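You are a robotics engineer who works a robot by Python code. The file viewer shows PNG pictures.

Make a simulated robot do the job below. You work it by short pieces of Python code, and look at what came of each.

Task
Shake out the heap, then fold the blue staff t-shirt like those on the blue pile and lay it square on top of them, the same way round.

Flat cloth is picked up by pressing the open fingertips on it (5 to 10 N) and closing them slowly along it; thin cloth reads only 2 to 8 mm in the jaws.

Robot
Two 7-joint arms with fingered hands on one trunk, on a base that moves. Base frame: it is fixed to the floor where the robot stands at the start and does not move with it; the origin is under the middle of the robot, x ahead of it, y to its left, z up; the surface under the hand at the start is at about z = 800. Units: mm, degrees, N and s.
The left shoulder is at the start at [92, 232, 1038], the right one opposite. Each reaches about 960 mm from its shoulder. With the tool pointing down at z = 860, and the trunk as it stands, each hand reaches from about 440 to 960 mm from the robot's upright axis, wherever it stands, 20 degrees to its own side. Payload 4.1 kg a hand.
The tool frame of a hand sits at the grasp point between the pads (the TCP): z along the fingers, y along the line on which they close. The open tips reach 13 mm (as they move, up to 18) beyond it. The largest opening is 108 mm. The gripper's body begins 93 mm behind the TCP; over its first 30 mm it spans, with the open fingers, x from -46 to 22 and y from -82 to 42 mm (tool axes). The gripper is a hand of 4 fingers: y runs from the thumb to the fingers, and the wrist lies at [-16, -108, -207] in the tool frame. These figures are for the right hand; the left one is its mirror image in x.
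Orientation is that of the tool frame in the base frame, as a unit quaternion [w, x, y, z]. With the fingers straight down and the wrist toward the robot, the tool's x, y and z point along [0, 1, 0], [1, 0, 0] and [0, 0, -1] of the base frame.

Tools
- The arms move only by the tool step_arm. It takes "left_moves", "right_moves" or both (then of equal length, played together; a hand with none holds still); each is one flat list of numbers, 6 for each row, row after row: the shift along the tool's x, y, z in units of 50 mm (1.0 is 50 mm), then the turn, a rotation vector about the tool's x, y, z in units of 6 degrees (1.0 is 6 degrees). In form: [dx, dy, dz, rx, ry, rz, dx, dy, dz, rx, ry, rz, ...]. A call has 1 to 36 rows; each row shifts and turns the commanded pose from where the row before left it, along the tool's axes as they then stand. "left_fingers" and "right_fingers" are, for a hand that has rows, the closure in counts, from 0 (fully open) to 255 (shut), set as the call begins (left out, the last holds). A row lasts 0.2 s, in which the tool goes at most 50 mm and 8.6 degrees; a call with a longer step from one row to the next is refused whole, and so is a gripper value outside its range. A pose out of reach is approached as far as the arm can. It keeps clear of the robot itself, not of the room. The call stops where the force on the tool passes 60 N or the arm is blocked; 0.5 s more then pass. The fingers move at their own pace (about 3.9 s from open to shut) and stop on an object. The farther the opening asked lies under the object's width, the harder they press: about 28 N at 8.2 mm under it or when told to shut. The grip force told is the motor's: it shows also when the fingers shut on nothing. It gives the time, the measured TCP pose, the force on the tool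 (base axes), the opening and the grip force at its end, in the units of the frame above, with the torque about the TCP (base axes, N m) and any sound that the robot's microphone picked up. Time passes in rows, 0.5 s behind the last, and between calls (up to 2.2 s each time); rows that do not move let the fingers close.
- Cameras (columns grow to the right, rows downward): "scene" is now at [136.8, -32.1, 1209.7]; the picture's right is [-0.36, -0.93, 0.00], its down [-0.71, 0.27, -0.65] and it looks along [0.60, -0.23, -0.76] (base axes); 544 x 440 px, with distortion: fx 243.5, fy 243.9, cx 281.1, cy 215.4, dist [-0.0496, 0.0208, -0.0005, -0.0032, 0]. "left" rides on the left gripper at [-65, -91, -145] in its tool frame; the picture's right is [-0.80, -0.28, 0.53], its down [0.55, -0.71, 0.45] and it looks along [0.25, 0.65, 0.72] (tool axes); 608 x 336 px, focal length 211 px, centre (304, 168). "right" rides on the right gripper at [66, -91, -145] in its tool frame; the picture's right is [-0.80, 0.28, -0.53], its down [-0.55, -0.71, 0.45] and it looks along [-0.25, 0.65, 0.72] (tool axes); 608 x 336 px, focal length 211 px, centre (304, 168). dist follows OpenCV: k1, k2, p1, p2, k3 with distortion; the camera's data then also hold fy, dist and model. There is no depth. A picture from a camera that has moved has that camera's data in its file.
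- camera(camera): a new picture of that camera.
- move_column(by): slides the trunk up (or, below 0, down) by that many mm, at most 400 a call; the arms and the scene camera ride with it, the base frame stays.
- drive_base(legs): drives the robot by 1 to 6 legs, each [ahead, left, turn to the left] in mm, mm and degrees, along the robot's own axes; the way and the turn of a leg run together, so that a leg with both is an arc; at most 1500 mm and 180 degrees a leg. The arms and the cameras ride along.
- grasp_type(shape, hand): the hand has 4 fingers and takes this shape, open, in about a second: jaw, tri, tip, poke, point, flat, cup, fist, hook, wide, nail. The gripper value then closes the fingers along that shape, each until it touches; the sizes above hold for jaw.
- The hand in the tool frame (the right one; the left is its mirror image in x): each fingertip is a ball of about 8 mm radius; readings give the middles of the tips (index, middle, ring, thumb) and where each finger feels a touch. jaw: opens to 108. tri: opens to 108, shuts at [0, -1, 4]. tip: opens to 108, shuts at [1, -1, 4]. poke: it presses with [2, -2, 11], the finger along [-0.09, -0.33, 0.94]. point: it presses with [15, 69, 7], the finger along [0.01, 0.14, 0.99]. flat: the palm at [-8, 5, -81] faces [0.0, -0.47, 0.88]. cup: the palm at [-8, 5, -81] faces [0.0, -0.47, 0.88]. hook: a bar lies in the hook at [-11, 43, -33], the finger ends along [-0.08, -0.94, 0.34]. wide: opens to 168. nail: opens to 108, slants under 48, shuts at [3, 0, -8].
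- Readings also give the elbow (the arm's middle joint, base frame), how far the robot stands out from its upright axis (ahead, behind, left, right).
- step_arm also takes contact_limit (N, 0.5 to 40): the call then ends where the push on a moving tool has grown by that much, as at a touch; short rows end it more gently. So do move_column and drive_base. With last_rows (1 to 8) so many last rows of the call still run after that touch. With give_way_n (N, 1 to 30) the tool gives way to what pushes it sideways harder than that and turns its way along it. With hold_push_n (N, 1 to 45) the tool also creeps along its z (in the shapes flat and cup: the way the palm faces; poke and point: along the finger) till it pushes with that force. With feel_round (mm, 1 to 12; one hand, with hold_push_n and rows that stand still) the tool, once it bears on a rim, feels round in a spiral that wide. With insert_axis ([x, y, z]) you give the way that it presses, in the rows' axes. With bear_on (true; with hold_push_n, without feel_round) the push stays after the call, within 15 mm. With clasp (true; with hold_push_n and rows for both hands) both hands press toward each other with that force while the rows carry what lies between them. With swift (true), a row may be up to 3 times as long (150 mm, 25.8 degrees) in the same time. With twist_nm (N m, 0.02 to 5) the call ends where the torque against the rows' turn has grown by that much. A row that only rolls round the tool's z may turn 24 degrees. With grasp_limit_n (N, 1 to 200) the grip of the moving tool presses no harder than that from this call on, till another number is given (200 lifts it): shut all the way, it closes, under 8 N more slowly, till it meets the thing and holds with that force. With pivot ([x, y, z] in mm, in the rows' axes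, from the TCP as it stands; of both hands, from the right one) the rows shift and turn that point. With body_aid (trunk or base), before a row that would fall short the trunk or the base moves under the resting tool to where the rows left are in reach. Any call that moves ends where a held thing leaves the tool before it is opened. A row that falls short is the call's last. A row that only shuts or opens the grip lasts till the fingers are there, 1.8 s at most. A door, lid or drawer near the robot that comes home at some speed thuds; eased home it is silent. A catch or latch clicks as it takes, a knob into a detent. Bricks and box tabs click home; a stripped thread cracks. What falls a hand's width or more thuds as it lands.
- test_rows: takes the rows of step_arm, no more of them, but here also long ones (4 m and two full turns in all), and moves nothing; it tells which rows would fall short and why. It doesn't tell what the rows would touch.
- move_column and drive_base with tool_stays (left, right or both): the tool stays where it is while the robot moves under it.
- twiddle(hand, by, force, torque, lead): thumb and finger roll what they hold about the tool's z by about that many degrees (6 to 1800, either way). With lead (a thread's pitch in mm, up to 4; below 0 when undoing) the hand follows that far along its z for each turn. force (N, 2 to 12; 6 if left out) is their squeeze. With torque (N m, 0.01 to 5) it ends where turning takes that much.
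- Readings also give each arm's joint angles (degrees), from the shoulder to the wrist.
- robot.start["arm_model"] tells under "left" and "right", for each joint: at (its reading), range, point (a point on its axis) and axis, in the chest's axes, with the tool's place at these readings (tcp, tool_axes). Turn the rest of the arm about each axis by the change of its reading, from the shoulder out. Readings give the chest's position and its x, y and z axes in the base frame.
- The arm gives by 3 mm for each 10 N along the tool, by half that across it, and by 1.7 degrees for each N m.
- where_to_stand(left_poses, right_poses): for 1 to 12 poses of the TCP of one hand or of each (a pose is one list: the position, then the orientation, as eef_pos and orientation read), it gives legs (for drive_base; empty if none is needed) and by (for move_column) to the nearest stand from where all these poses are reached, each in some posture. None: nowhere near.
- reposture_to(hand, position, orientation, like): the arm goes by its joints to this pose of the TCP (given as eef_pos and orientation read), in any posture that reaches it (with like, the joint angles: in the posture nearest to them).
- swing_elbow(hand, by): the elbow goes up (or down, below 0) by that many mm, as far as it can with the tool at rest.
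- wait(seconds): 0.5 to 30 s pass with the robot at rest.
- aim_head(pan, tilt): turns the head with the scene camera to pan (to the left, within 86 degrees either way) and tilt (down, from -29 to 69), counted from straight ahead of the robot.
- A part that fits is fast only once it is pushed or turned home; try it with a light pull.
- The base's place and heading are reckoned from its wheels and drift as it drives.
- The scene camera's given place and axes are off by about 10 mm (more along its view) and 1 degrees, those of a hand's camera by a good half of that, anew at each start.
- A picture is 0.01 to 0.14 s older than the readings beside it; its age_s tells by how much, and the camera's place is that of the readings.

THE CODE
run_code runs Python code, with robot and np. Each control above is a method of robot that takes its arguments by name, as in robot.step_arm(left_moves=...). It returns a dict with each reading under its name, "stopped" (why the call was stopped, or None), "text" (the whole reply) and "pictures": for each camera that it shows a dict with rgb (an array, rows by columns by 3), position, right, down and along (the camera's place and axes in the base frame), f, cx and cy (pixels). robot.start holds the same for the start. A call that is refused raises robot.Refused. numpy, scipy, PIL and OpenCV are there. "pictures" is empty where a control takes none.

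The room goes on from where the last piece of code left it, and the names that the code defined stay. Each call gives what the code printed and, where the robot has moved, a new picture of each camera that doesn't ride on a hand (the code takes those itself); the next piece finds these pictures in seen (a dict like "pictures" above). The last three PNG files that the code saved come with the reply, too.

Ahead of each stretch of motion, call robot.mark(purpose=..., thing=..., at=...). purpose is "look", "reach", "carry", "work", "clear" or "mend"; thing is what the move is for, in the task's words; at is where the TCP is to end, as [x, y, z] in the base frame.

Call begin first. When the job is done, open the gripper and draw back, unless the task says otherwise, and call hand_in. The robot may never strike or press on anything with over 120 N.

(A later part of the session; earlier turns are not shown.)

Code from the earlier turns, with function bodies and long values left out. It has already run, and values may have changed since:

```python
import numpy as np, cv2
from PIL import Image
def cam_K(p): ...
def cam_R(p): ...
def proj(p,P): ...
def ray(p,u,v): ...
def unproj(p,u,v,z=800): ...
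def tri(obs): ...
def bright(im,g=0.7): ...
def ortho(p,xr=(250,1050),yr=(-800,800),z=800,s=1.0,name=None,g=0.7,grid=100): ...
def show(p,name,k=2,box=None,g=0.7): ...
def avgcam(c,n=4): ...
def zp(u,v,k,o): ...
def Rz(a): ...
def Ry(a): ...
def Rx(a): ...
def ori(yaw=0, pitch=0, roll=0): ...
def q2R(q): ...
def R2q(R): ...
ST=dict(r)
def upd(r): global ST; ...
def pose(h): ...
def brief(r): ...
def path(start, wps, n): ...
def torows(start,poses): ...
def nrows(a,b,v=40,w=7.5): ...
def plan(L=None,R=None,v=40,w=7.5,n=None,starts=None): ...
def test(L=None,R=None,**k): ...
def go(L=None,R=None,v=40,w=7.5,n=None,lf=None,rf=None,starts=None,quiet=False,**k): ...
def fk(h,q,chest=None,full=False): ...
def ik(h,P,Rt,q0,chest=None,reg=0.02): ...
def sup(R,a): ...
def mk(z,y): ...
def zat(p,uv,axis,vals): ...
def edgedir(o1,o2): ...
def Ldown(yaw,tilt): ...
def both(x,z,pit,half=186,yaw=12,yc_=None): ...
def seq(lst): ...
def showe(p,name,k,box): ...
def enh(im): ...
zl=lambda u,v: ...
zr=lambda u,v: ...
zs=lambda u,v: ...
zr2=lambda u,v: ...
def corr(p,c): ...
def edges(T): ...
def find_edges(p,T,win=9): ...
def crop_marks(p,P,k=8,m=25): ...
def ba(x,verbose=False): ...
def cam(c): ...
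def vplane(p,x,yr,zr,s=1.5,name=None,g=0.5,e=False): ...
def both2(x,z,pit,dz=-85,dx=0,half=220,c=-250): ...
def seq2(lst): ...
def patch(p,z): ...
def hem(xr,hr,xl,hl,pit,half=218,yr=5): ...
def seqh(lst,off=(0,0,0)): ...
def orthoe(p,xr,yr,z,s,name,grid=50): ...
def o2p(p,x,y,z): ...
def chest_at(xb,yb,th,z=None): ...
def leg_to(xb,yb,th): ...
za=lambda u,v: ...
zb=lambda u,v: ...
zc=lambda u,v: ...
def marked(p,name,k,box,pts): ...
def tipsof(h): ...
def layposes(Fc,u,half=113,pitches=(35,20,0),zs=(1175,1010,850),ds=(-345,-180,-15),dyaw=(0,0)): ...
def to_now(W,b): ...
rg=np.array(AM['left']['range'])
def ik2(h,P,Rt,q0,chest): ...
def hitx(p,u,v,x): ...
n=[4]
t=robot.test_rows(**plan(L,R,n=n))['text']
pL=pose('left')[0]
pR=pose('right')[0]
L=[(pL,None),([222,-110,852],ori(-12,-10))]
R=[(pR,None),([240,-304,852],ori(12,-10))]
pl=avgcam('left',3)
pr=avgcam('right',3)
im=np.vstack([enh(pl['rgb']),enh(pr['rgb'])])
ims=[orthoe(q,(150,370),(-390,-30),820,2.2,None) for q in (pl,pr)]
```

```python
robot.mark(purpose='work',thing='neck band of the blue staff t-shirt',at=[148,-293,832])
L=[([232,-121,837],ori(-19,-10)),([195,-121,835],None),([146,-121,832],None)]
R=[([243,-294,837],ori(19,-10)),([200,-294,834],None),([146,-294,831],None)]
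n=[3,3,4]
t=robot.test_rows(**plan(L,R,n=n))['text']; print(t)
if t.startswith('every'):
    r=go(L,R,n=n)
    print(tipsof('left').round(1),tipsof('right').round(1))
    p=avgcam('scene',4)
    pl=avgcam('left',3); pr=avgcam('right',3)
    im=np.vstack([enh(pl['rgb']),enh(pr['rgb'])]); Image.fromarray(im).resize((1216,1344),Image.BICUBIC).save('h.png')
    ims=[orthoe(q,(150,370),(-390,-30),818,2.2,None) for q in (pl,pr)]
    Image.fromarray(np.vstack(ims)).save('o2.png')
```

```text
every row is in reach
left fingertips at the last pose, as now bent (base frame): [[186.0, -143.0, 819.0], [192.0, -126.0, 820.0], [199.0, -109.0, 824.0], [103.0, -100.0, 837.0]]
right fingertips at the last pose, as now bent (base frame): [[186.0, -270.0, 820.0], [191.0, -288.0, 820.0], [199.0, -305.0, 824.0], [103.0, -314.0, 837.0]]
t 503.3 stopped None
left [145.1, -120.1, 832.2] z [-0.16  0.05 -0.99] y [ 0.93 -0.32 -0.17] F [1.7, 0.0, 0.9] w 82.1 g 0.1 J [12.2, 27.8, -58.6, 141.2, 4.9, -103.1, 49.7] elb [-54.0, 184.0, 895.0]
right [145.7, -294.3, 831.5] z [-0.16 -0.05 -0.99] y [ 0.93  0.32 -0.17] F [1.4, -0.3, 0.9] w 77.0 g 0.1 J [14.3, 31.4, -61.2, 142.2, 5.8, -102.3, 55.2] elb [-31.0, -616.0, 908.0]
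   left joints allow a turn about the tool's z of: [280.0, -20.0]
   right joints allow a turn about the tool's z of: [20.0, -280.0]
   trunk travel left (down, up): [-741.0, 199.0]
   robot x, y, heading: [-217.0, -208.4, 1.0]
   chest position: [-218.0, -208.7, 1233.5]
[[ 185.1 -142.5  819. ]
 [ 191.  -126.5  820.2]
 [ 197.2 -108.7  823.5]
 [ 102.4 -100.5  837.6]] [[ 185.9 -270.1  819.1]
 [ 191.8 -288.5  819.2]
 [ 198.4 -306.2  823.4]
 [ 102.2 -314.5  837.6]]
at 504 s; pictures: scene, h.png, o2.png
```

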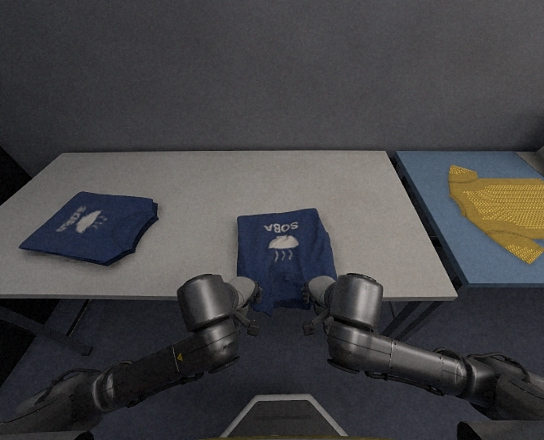

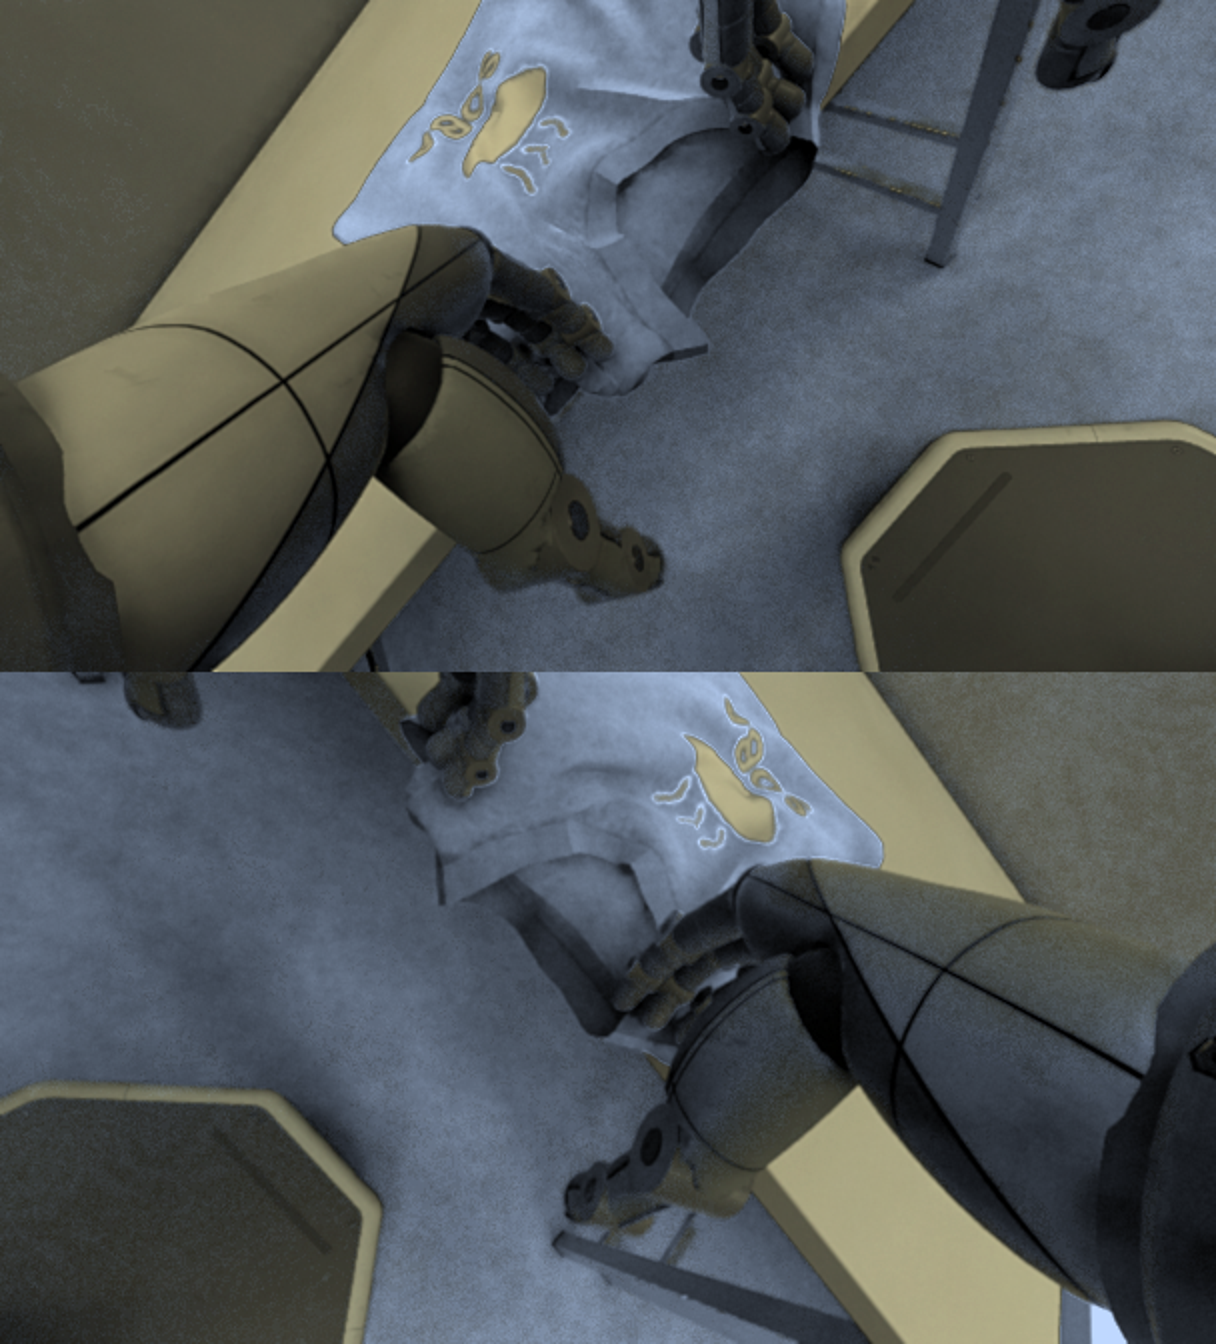

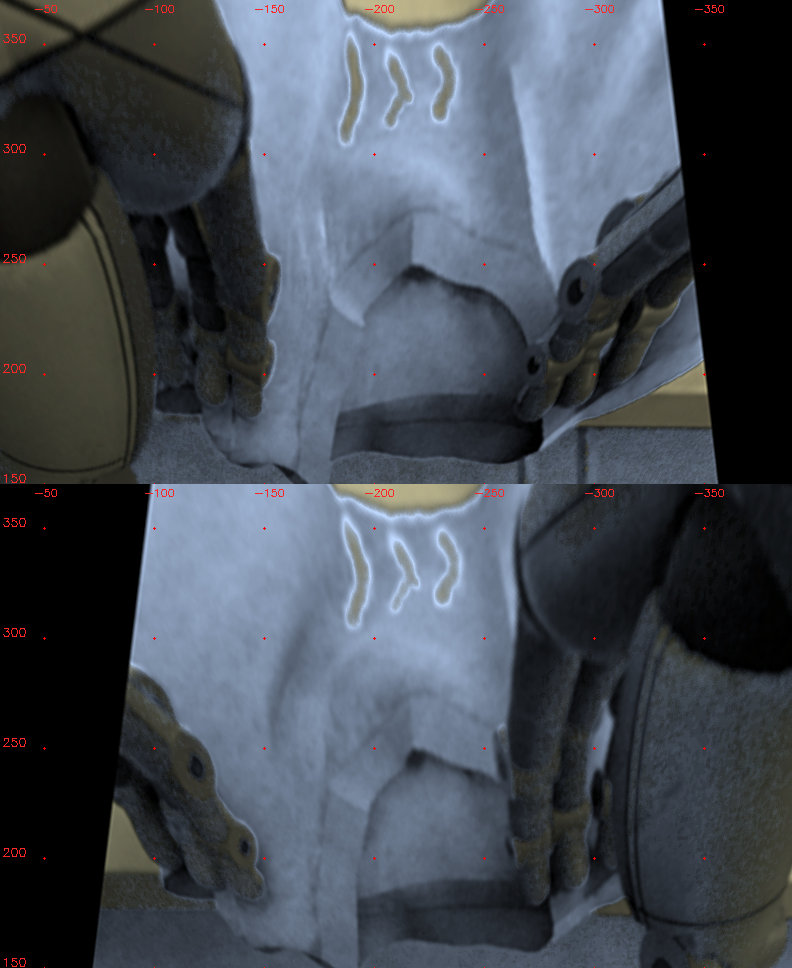

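```python
robot.mark(purpose='mend',thing='left shoulder of the blue staff t-shirt',at=[168,-84,834])
L=[([166,-86,831],ori(-15,-10))]
R=[([150,-302,832],ori(17,-10))]
r=go(L,R,n=[4])
p=avgcam('scene',4)
pl=avgcam('left',3); pr=avgcam('right',3)
im=np.vstack([enh(pl['rgb']),enh(pr['rgb'])]); Image.fromarray(im).resize((1216,1344),Image.BICUBIC).save('h.png')
ims=[orthoe(q,(120,400),(-390,-30),818,2.0,None) for q in (pl,pr)]
Image.fromarray(np.vstack(ims)).save('o2.png')
orthoe(p,(120,620),(-450,50),822,1.5,'o.png')
```

```text
t 504.9 stopped None
left [166.7, -86.5, 831.2] z [-0.17  0.04 -0.98] y [ 0.95 -0.26 -0.17] F [0.1, 1.3, 1.0] w 81.6 g 0.0 J [11.7, 31.5, -53.4, 140.7, 8.3, -101.2, 50.5] elb [-57.0, 208.0, 906.0]
right [150.8, -301.6, 832.4] z [-0.17 -0.05 -0.98] y [ 0.94  0.29 -0.18] F [-0.4, 1.3, 1.0] w 77.0 g 0.1 J [14.0, 31.9, -59.7, 142.2, 6.6, -102.6, 55.9] elb [-32.0, -620.0, 909.0]
   left joints allow a turn about the tool's z of: [310.0, -20.0]
   right joints allow a turn about the tool's z of: [20.0, -280.0]
   trunk travel left (down, up): [-741.0, 199.0]
   robot x, y, heading: [-217.1, -208.4, 1.0]
   chest position: [-217.3, -208.5, 1233.5]
at 505 s; pictures: scene, h.png, o2.png, o.png
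```

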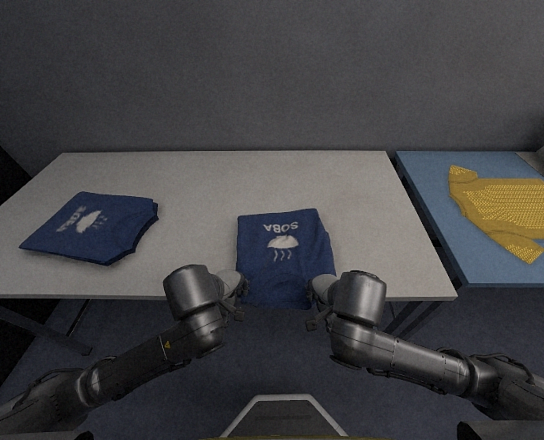

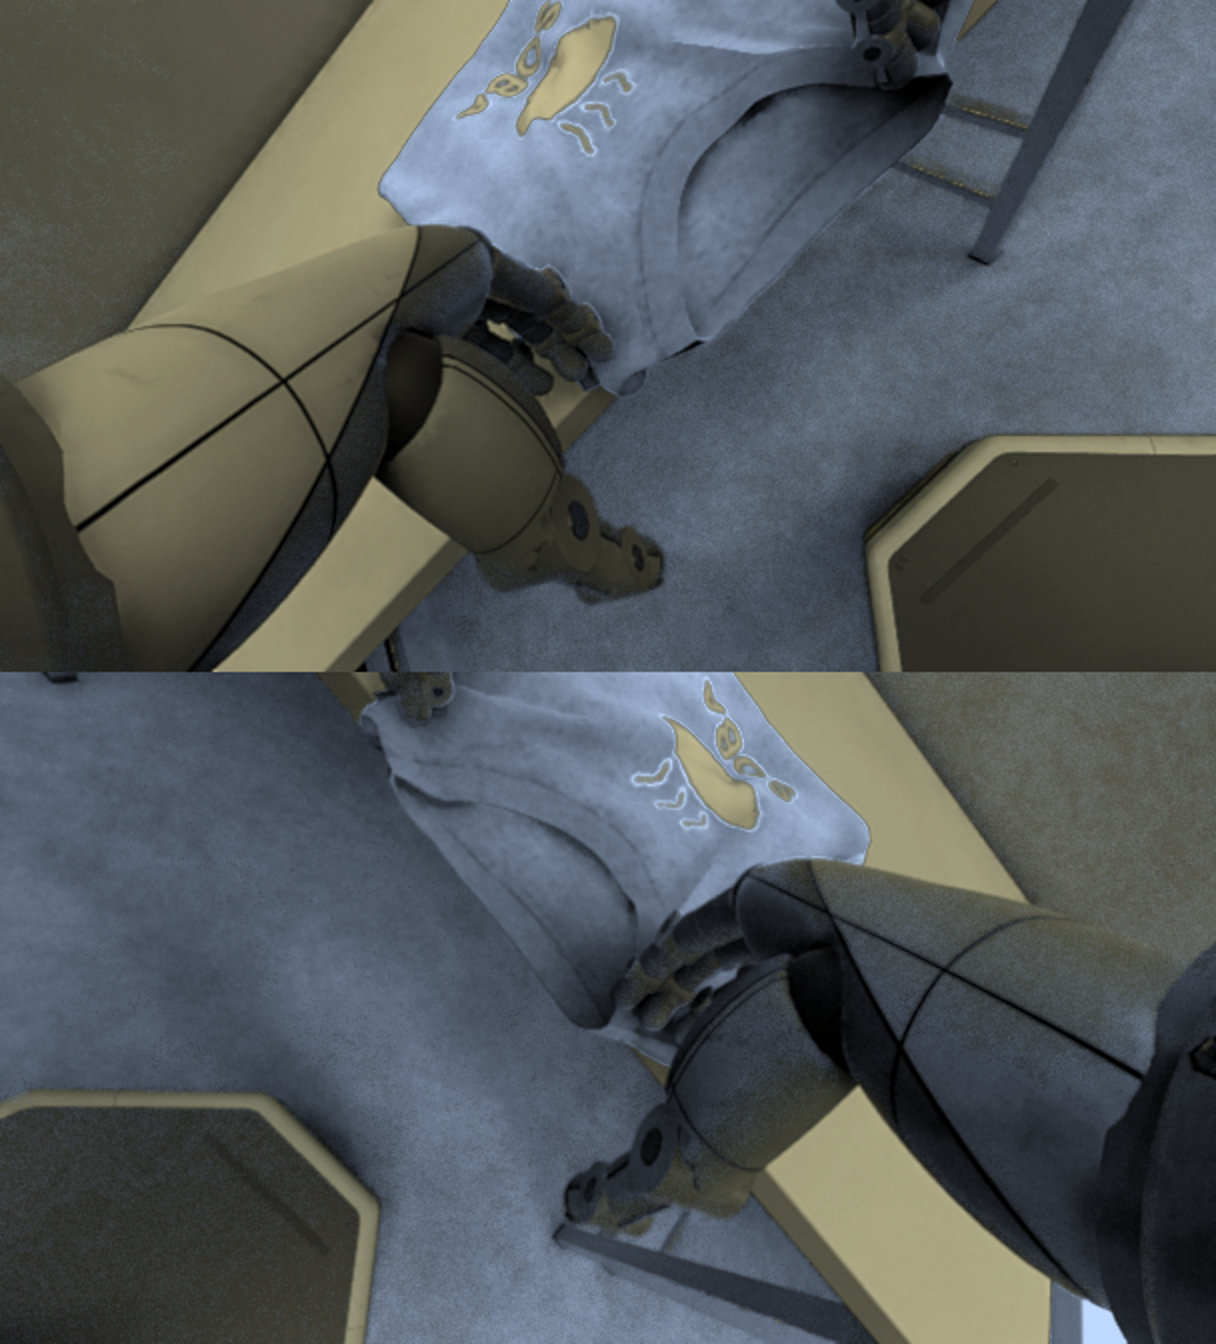

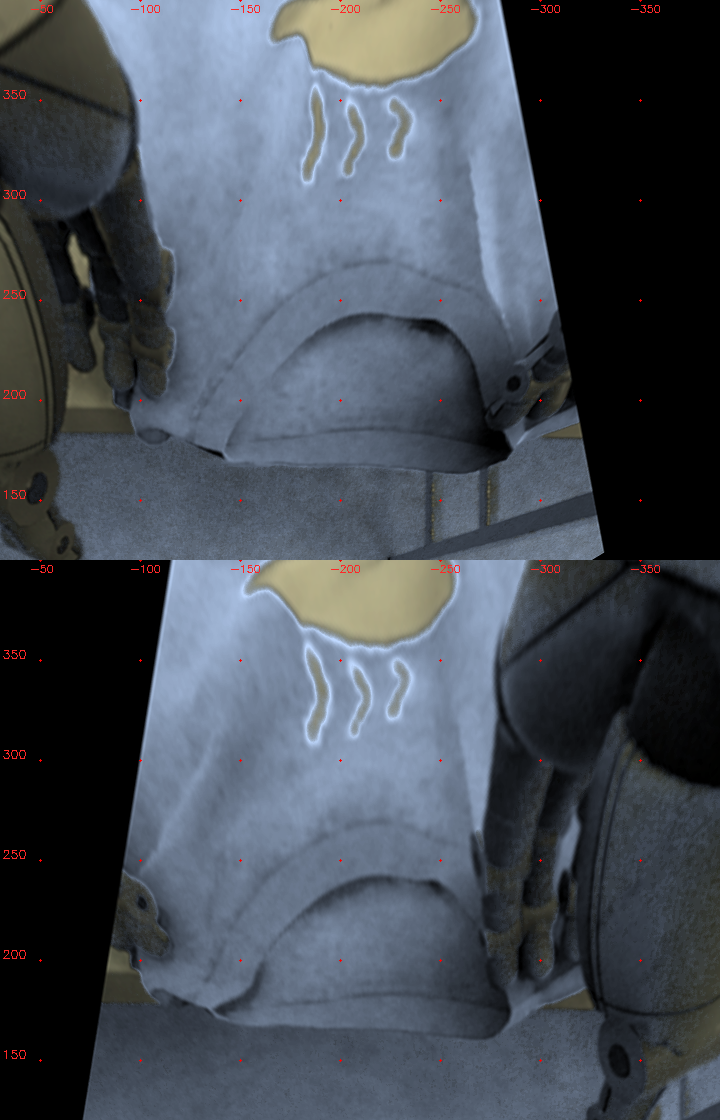

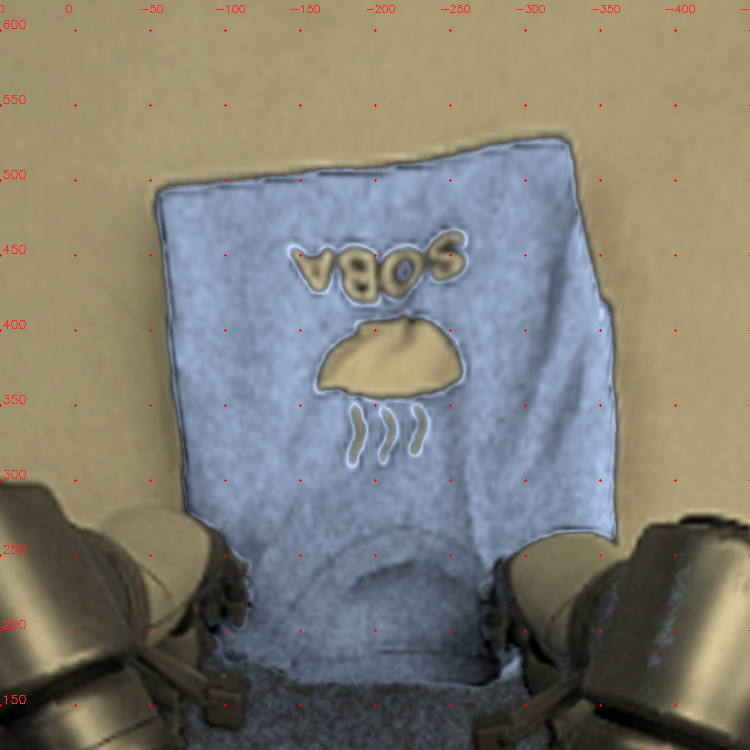

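```python
p=avgcam('scene',8)
orthoe(p,(230,700),(190,700),831,2.0,'o.png')
print(rg)
print(ST['stands out'])
```

```text
[[ -66.  170.]
 [ -23.  147.]
 [-147.  147.]
 [   2.  144.]
 [-164.  164.]
 [-115.  115.]
 [-172.  172.]]
[470.0, 290.0, 490.0, 490.0]
at 505 s; pictures: o.png
```

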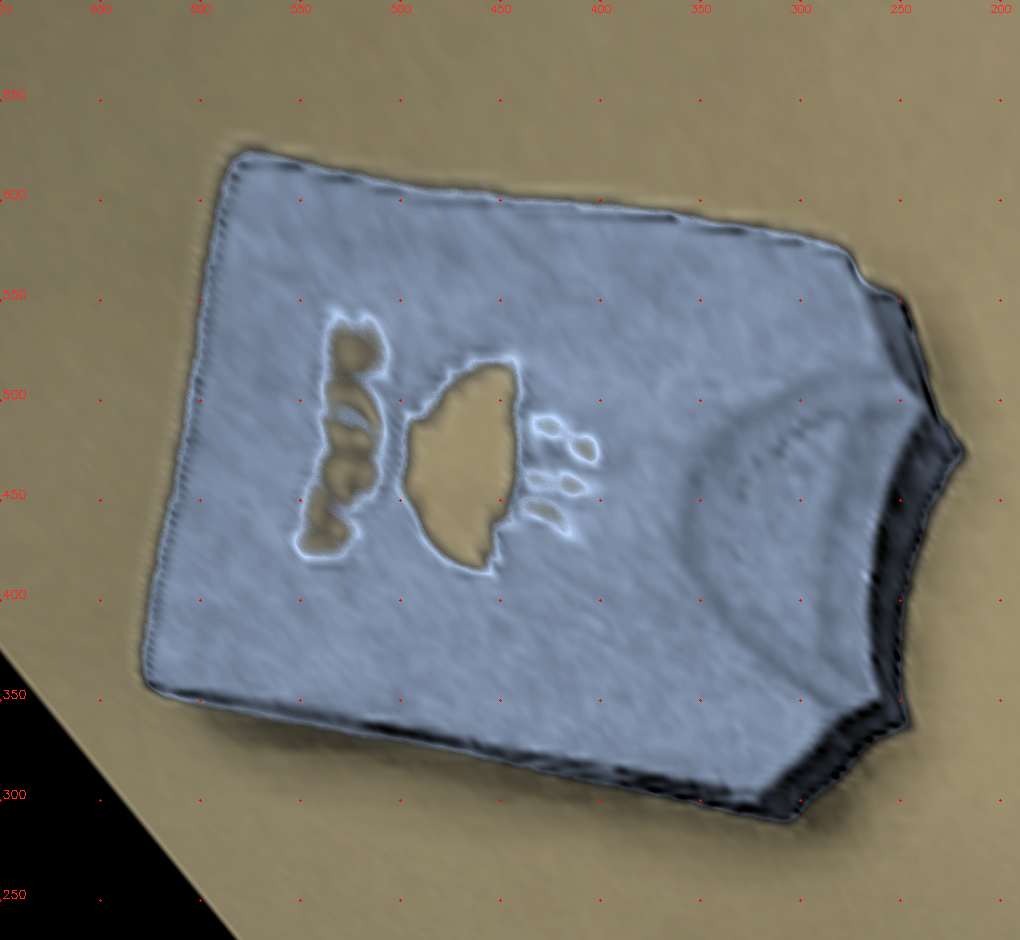

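```python
showe(p,'s.png',4,(200,270,480,440))
print([unproj(p,u_,v_,0).round(0) for u_,v_ in [(367,356),(389,348),(86,352)]])
def U(a): a=np.radians(a); return np.array([np.cos(a),np.sin(a),0])
def hands(F,psi,half=113,pitch=-5,toe=0):
    F=np.array(F,float); n_=U(psi+90)
    return (F+half*n_,ori(psi-toe,pitch)),(F-half*n_,ori(psi+toe,pitch))
gx,gy=np.meshgrid(np.linspace(-305,-60,15),np.linspace(-135,135,15))
def pull_line(F0,p0,F1,p1):
    # lateral offset (left +) at the hands' line of the pull needed to slide a rigid plate
    d=Rz(-(p0+p1)/2)@(np.r_[np.array(F1[:2])-np.array(F0[:2]),0]); w=np.radians(p1-p0)
    vx=d[0]-w*gy; vy=d[1]+w*gx; s=np.hypot(vx,vy); fx=vx/s; fy=vy/s
    Fx,Fy=fx.mean(),fy.mean(); M=(gx*fy-gy*fx).mean()
    return round(-M/Fx),round(Fx,2),round(Fy,2)
F0=np.array([497,-194,815.])
for Rr in (110,140,180):
    A0=F0[:2]+np.array([15,2])-200*U(6.5)[:2]; out=[]
    for ps in (6.5,16,26,36,46):
        A=A0+Rr*np.array([np.sin(np.radians(ps))-np.sin(np.radians(6.5)),np.cos(np.radians(6.5))-np.cos(np.radians(ps))])
        out.append((A+200*U(ps)[:2],ps))
    print(Rr,out[-1][0].round(),pull_line(*out[1],*out[2]))
for F1 in [(428,210),(462,150),(480,180),(470,250),(490,230)]:
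    print(F1,pull_line((530,-30),46,F1,81),pull_line(F1,81,(470,480),81))
```

```text
[array([ 235., -654.,    0.]), array([ 272., -783.,    0.]), array([255., 865.,   0.])]
110 [519. -38.] (-80, np.float64(0.65), np.float64(0.1))
140 [537. -29.] (-45, np.float64(0.79), np.float64(0.09))
180 [561. -17.] (-27, np.float64(0.88), np.float64(0.08))
(428, 210) (71, np.float64(0.86), np.float64(0.44)) (1, np.float64(1.0), np.float64(0.0))
(462, 150) (8, np.float64(0.91), np.float64(0.2)) (24, np.float64(0.99), np.float64(0.13))
(480, 180) (5, np.float64(0.94), np.float64(0.15)) (35, np.float64(0.98), np.float64(0.19))
(470, 250) (38, np.float64(0.94), np.float64(0.28)) (29, np.float64(0.99), np.float64(0.16))
(490, 230) (17, np.float64(0.96), np.float64(0.18)) (44, np.float64(0.97), np.float64(0.23))
at 505 s; pictures: s.png
```

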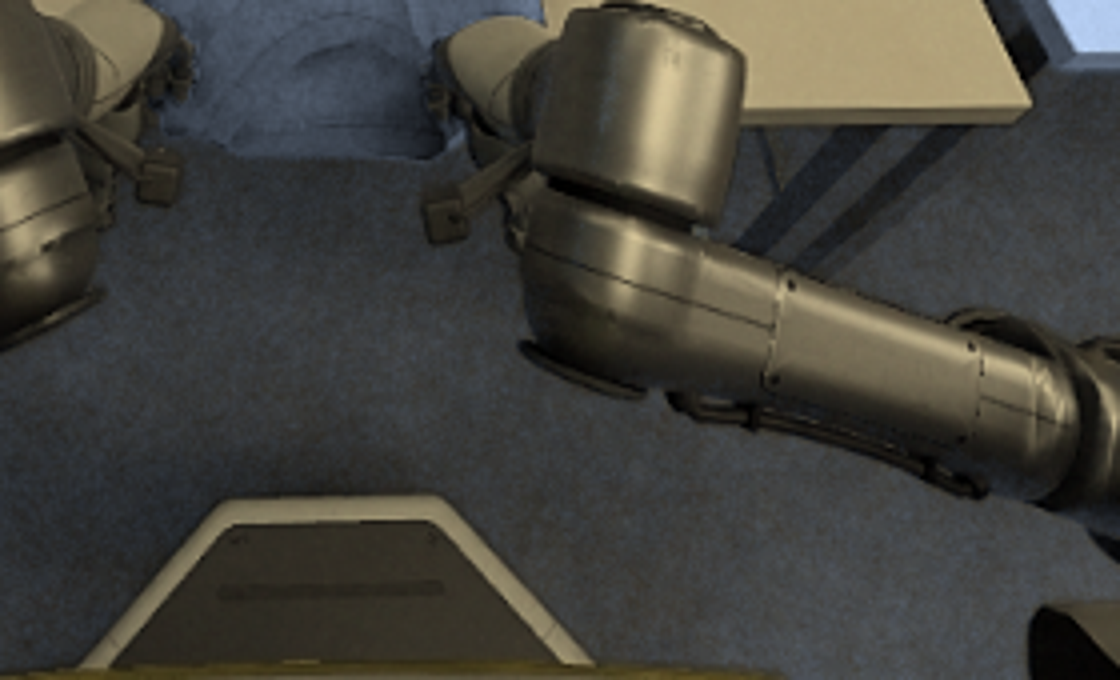

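```python
def dragpath(F0,ps0,ps1,Rr=140,pull=15,z=885,k=4):
    A0=np.array(F0[:2])+(pull-200)*U(ps0)[:2]; out=[]
    for ps in np.linspace(ps0,ps1,k+1):
        A=A0+Rr*np.array([np.sin(np.radians(ps))-np.sin(np.radians(ps0)),np.cos(np.radians(ps0))-np.cos(np.radians(ps))])
        out.append((np.r_[A+200*U(ps)[:2],z],ps))
    return out
for B0,ps1 in [((-160,-185,1),46),((-160,-185,1),42),((-150,-220,6),46),((-140,-240,10),50)]:
    W=[((497,-194,900),6.5),((497,-194,815),6.5)]+dragpath((497,-194),6.5,ps1)
    W+=[(W[-1][0]+[0,0,-40],ps1),(W[-1][0]+[0,0,-40]+40*U(ps1),ps1)]
    Fr=Rz(-B0[2])@(W[-3][0]-[B0[0],B0[1],0]); gam=ps1-B0[2]
    B2=np.array([487,588,0])-Rz(81-gam)@Fr
    print(B0,ps1,'Frel',Fr.round(),'B2',B2[:2].round(),81-gam)
    ch=chest_at(*B0)
    for hi,h in enumerate(('left','right')):
        q=np.array([40,32,-42,100,15,-65,42.])
        s=''
        for F,ps in W:
            P,Rt=hands(F,ps,pitch=-3)[hi]; q,e,m=ik2(h,P,Rt,q,ch); s+=' %.0f/%.0f'%(e,m)
        print('  ',h,s,q.round())
    Ls=[hands(F,ps,pitch=-3)[0] for F,ps in W]; Rs=[hands(F,ps,pitch=-3)[1] for F,ps in W]
    Ln=[(pose('left')[0]+[0,0,70],None)]+to_now(Ls,B0); Rn=[(pose('right')[0]+[0,0,70],None)]+to_now(Rs,B0)
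    print('  ',[l[:220] for l in robot.test_rows(**plan(Ln,Rn,n=[1,4]+[2]*(len(Ln)-2)))['text'].split('\n') if 'fingertips' not in l])
```

```text
(-160, -185, 1) 46 Frel [700. 144. 885.] B2 [ 5. 61.] 36
   left  0/17 0/28 0/21 0/18 0/15 0/15 0/16 0/20 0/25 [ 57.  51. -78. 107.  37. -90. 119.]
   right  0/26 0/37 0/30 0/37 0/43 0/39 0/33 0/31 0/21 [ 73.  -2. -51.  27.  62. -49.  -9.]
   ['left hand would fall short: row 1 (row 1: joint 4, 6 at its end (1 is at the shoulder); short by 22.0 mm and 0.0 degrees; another posture of the arm reaches the last pose; with body_aid the robot looks for a place from w', 'right hand would fall short: row 1, 2, 21 (row 1: joint 4, 6 at its end (1 is at the shoulder); short by 30.0 mm and 0.0 degrees; the last pose is in reach with the trunk moved by -50.0 mm; with body_aid the robot looks ']
(-160, -185, 1) 42 Frel [702. 127. 885.] B2 [31. 40.] 40
   left  0/17 0/28 0/21 0/18 0/16 0/16 0/16 0/20 0/25 [ 54.  49. -74. 105.  34. -90. 113.]
   right  0/26 0/37 0/30 0/36 0/42 0/41 0/36 0/34 0/27 [ 67.   4. -50.  41.  53. -53.   2.]
   ['left hand would fall short: row 1 (row 1: joint 4, 6 at its end (1 is at the shoulder); short by 22.0 mm and 0.0 degrees; another posture of the arm reaches the last pose; with body_aid the robot looks for a place from w', 'right hand would fall short: row 1, 2 (row 1: joint 4, 6 at its end (1 is at the shoulder); short by 30.0 mm and 0.0 degrees; another posture of the arm reaches the last pose; with body_aid the robot looks for a place fr']
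(-150, -220, 6) 46 Frel [703. 118. 885.] B2 [34. 38.] 41
   left  0/19 0/30 0/22 0/19 0/16 0/15 0/15 0/20 0/24 [ 54.  47. -73. 105.  34. -91. 111.]
   right  0/23 0/34 0/27 0/34 0/41 0/43 0/37 0/36 0/29 [ 66.   6. -51.  44.  52. -53.   4.]
   ['left hand would fall short: row 1 (row 1: joint 4, 6 at its end (1 is at the shoulder); short by 22.0 mm and 0.0 degrees; another posture of the arm reaches the last pose; with body_aid the robot looks for a place from w', 'right hand would fall short: row 1, 2 (row 1: joint 4, 6 at its end (1 is at the shoulder); short by 30.0 mm and 0.0 degrees; another posture of the arm reaches the last pose; with body_aid the robot looks for a place fr']
(-140, -240, 10) 50 Frel [702. 107. 885.] B2 [27. 46.] 41
   left  0/20 0/31 0/23 0/19 0/16 0/14 0/15 0/19 0/24 [ 55.  47. -75. 105.  35. -91. 113.]
   right  0/22 0/33 0/25 0/34 0/41 0/46 0/40 0/38 0/31 [ 66.   8. -53.  47.  53. -53.   5.]
   ['left hand would fall short: row 1 (row 1: joint 4, 6 at its end (1 is at the shoulder); short by 22.0 mm and 0.0 degrees; another posture of the arm reaches the last pose; with body_aid the robot looks for a place from w', 'right hand would fall short: row 1, 2 (row 1: joint 4, 6 at its end (1 is at the shoulder); short by 30.0 mm and 0.0 degrees; another posture of the arm reaches the last pose; with body_aid the robot looks for a place fr']
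at 505 s; pictures: scene
```

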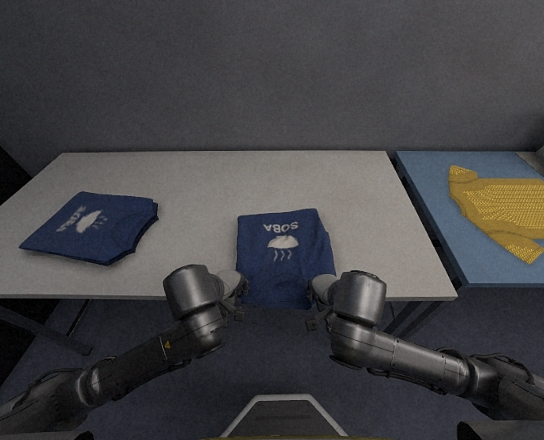

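```python
B0=(-160,-185,1)
robot.mark(purpose='reach',thing='fold end of the folded blue staff t-shirt',at=[505,-306,880])
pL=pose('left')[0]; pR=pose('right')[0]
hl,hr=hands((492,-194,880),6.5,pitch=-4)
L=[(pL+[8,0,28],None),(pL+[70,0,62],ori(-10,-8))]+to_now([hl],B0)
R=[(pR+[10,0,30],None),(pR+[75,-5,62],ori(14,-8))]+to_now([hr],B0)
n=[2,2,6]
t=robot.test_rows(**plan(L,R,n=n))['text']; print(t)
if t.startswith('every'):
    r=go(L,R,n=n,lf=135,rf=135,quiet=True)
    r=upd(robot.drive_base(legs=[leg_to(*B0)])); brief(r)
    p=avgcam('scene',4)
    pl=avgcam('left',3); pr=avgcam('right',3)
    orthoe(p,(120,620),(-450,50),818,1.5,'o.png')
    im=np.vstack([enh(pl['rgb']),enh(pr['rgb'])]); Image.fromarray(im).resize((912,1008),Image.BICUBIC).save('h.png')
    ims=[orthoe(q,(380,600),(-390,-10),815,2.2,None) for q in (pl,pr)]
    Image.fromarray(np.vstack(ims)).save('o2.png')
```

```text
every row is in reach
left fingertips at the last pose, as now bent (base frame): [[469.0, -108.0, 872.0], [468.0, -91.0, 873.0], [466.0, -73.0, 877.0], [375.0, -106.0, 880.0]]
right fingertips at the last pose, as now bent (base frame): [[492.0, -315.0, 874.0], [494.0, -332.0, 874.0], [497.0, -351.0, 878.0], [401.0, -339.0, 881.0]]
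t 509.7 stopped None
left [479.7, -82.3, 879.8] z [-0.06 -0.   -1.  ] y [ 0.99  0.11 -0.06] F [-0.2, 0.8, 0.2] w 50.9 g 0.1 J [36.5, 19.9, -41.1, 104.8, 12.2, -97.1, 57.5] elb [162.0, 142.0, 956.0]
right [503.6, -305.4, 880.9] z [-0.06 -0.01 -1.  ] y [ 0.99  0.12 -0.06] F [-0.2, 0.9, 0.8] w 51.1 g 0.0 J [35.5, 24.0, -35.9, 104.0, 19.5, -89.6, 43.0] elb [167.0, -531.0, 963.0]
   trunk travel left (down, up): [-741.0, 199.0]
   robot x, y, heading: [-163.3, -184.8, 1.1]
   chest position: [-158.7, -185.3, 1233.8]
at 510 s; pictures: scene, o.png, h.png, o2.png
```

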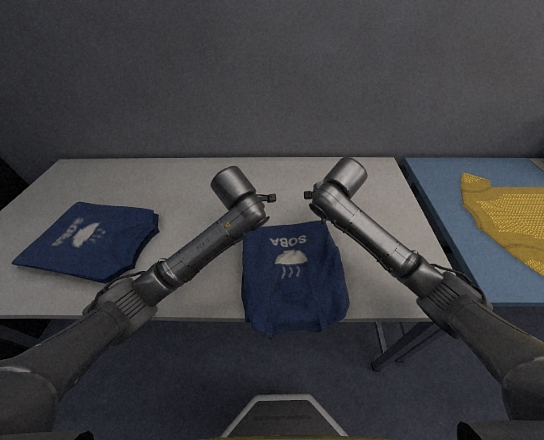

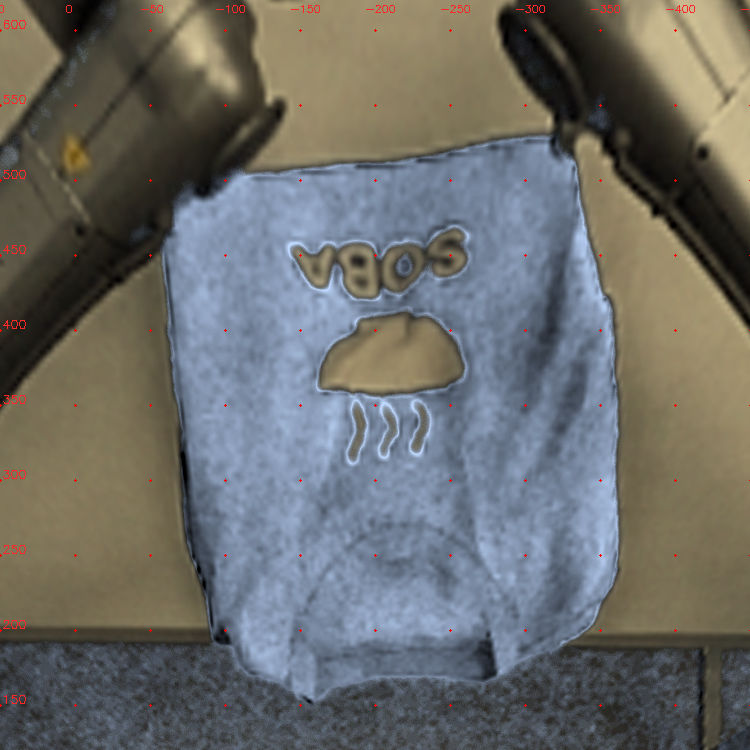

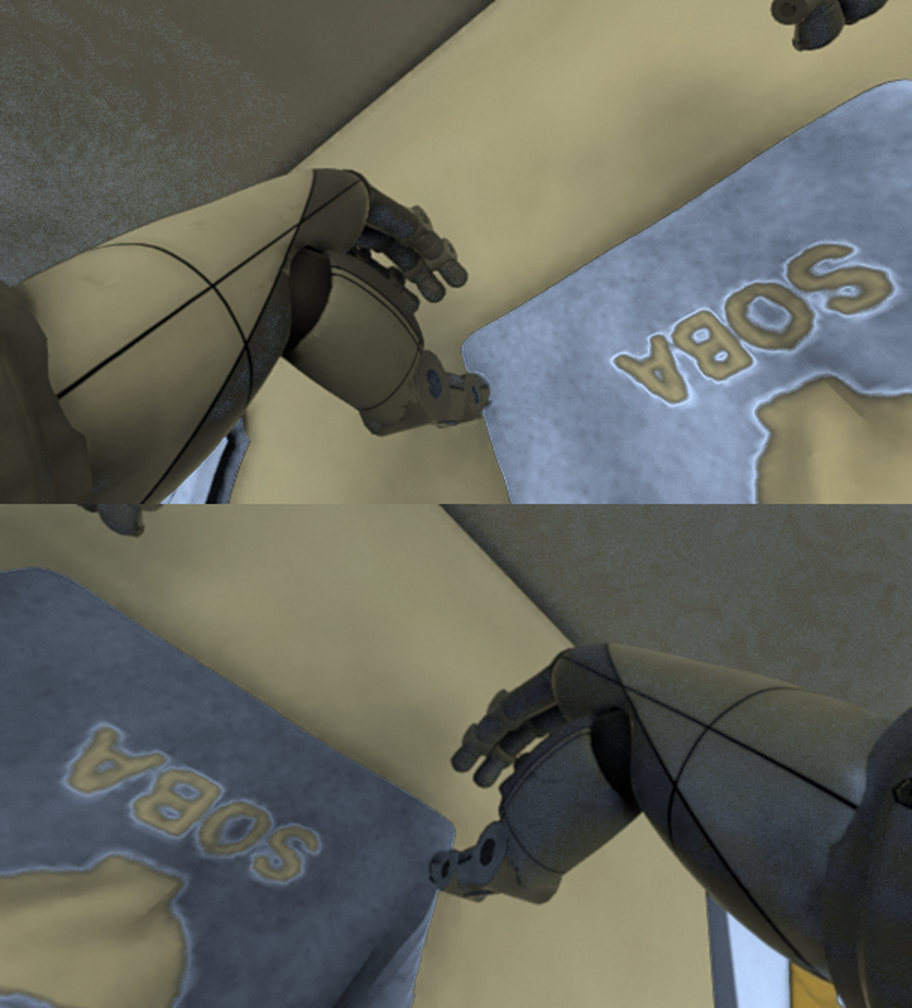

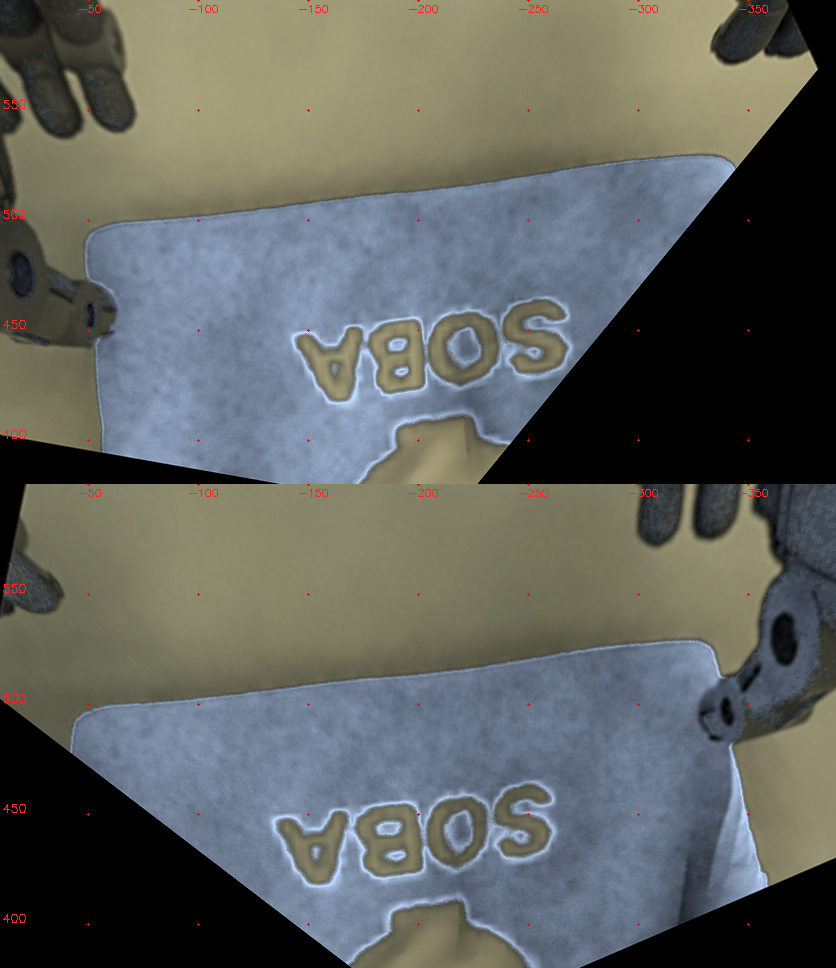

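```python
robot.mark(purpose='reach',thing='fold end of the folded blue staff t-shirt',at=[510,-303,816])
L=[([482,-81,840],ori(7,-5)),([482,-81,818],None)]
R=[([510,-303,840],ori(7,-5)),([510,-303,818],None)]
r=go(L,R,n=[3,3],lf=178,rf=178,quiet=True)
z3=[0.0]*18
r=upd(robot.step_arm(left_moves=z3,right_moves=z3,hold_push_n=5)); brief(r)
print(tipsof('left').round(1),tipsof('right').round(1))
pl=avgcam('left',3); pr=avgcam('right',3)
showe(pl,'l.png',3,(200,90,500,336)); showe(pr,'r.png',3,(110,90,410,336))
```

```text
t 512.3 stopped None
left [482.5, -81.4, 817.8] z [-0.09 -0.01 -1.  ] y [ 0.99  0.12 -0.09] F [0.2, 1.2, 4.6] w 32.9 g 0.1 J [33.3, 18.7, -42.8, 97.8, 10.0, -89.6, 58.2] elb [144.0, 138.0, 940.0]
right [510.5, -303.0, 818.2] z [-0.09 -0.01 -1.  ] y [ 0.99  0.12 -0.09] F [1.7, 0.3, 4.1] w 32.4 g 0.0 J [33.2, 22.2, -38.1, 96.0, 17.4, -81.7, 42.0] elb [153.9, -523.0, 948.0]
   left_mean force: [0.32, 1.28, 4.37]
   right_mean force: [1.79, 0.31, 4.18]
   left joints allow a turn about the tool's z of: [160.0, -50.0]
   right joints allow a turn about the tool's z of: [40.0, -130.0]
   trunk travel left (down, up): [-741.0, 199.0]
   robot x, y, heading: [-163.4, -184.8, 1.1]
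   chest position: [-158.7, -185.1, 1233.8]
[[506.9 -85.9 810.5]
 [504.8 -68.4 811.3]
 [504.2 -49.8 814.7]
 [457.6 -82.3 816.9]] [[ 533.2 -292.4  812.2]
 [ 534.7 -310.6  811.8]
 [ 537.7 -327.8  816.3]
 [ 485.4 -308.4  817.4]]
at 513 s; pictures: scene, l.png, r.png
```

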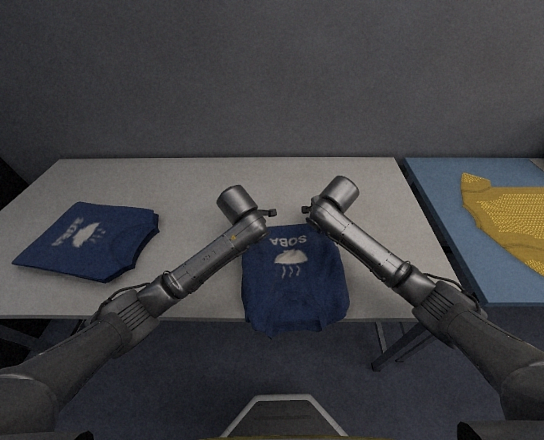

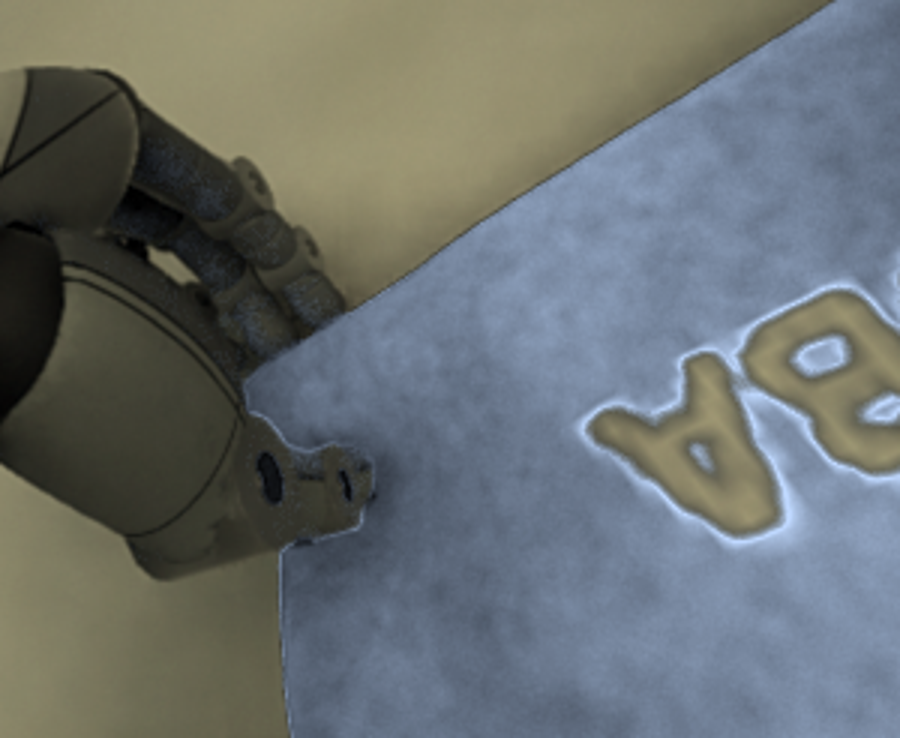

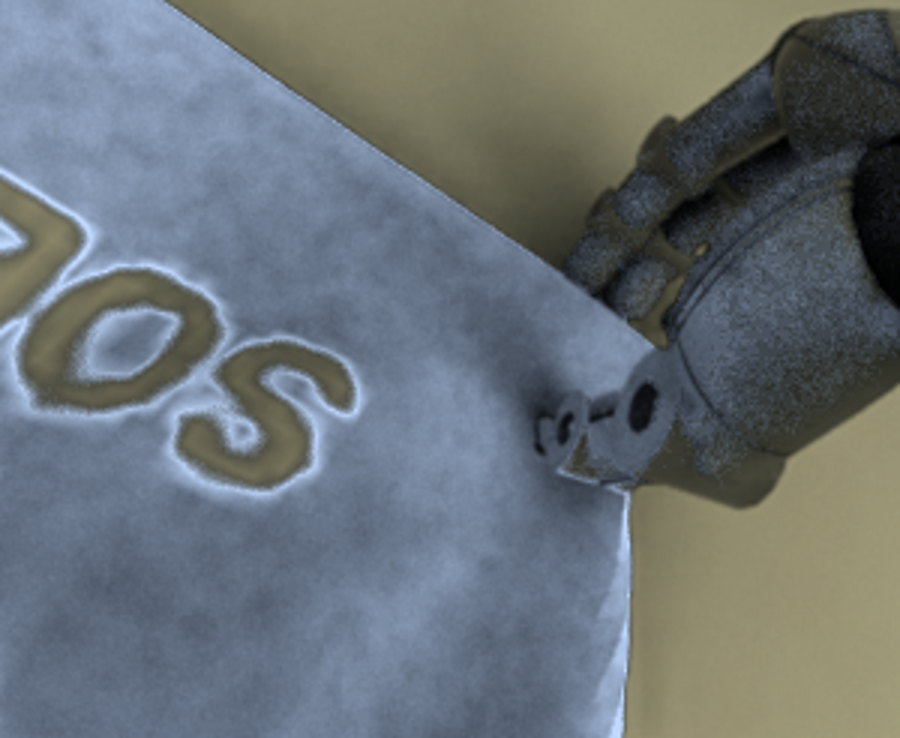

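```python
z=[0.0]*(6*9)
r=upd(robot.step_arm(left_moves=z,right_moves=z,hold_push_n=5,left_fingers=255,right_fingers=255,grasp_limit_n=20)); brief(r)
print(ST['left_fingertips'],ST['right_fingertips'])
pl=avgcam('left',3); pr=avgcam('right',3)
showe(pl,'l.png',3,(200,90,500,336)); showe(pr,'r.png',3,(110,90,410,336))
```

```text
t 516.8 stopped None
left [482.1, -81.2, 819.3] z [-0.09 -0.01 -1.  ] y [ 0.99  0.12 -0.09] F [-1.7, 1.5, 4.8] w 0.0 g 19.6 J [33.3, 18.7, -42.8, 98.0, 10.1, -89.8, 58.1] elb [144.0, 138.0, 940.0]
right [510.1, -302.9, 819.0] z [-0.09 -0.01 -1.  ] y [ 0.99  0.12 -0.09] F [1.7, 0.0, 5.1] w 0.0 g 19.9 J [33.2, 22.2, -38.1, 96.1, 17.3, -81.7, 42.1] elb [153.9, -523.0, 948.0]
   left_mean force: [-1.64, 0.91, 5.46]
   right_mean force: [1.42, 0.16, 5.0]
   left joints allow a turn about the tool's z of: [160.0, -50.0]
   right joints allow a turn about the tool's z of: [40.0, -130.0]
   trunk travel left (down, up): [-741.0, 199.0]
   robot x, y, heading: [-163.4, -184.8, 1.1]
   chest position: [-159.0, -185.1, 1233.8]
[[-8.1, 1.3, 3.3], [8.9, 1.8, 5.1], [28.1, 0.3, -0.1], [0.3, -16.9, 2.6]] [[10.2, 1.4, 3.8], [-12.6, 4.1, 4.4], [-28.3, 1.3, -0.3], [0.2, -15.2, 3.1]]
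at 517 s; pictures: scene, l.png, r.png
```

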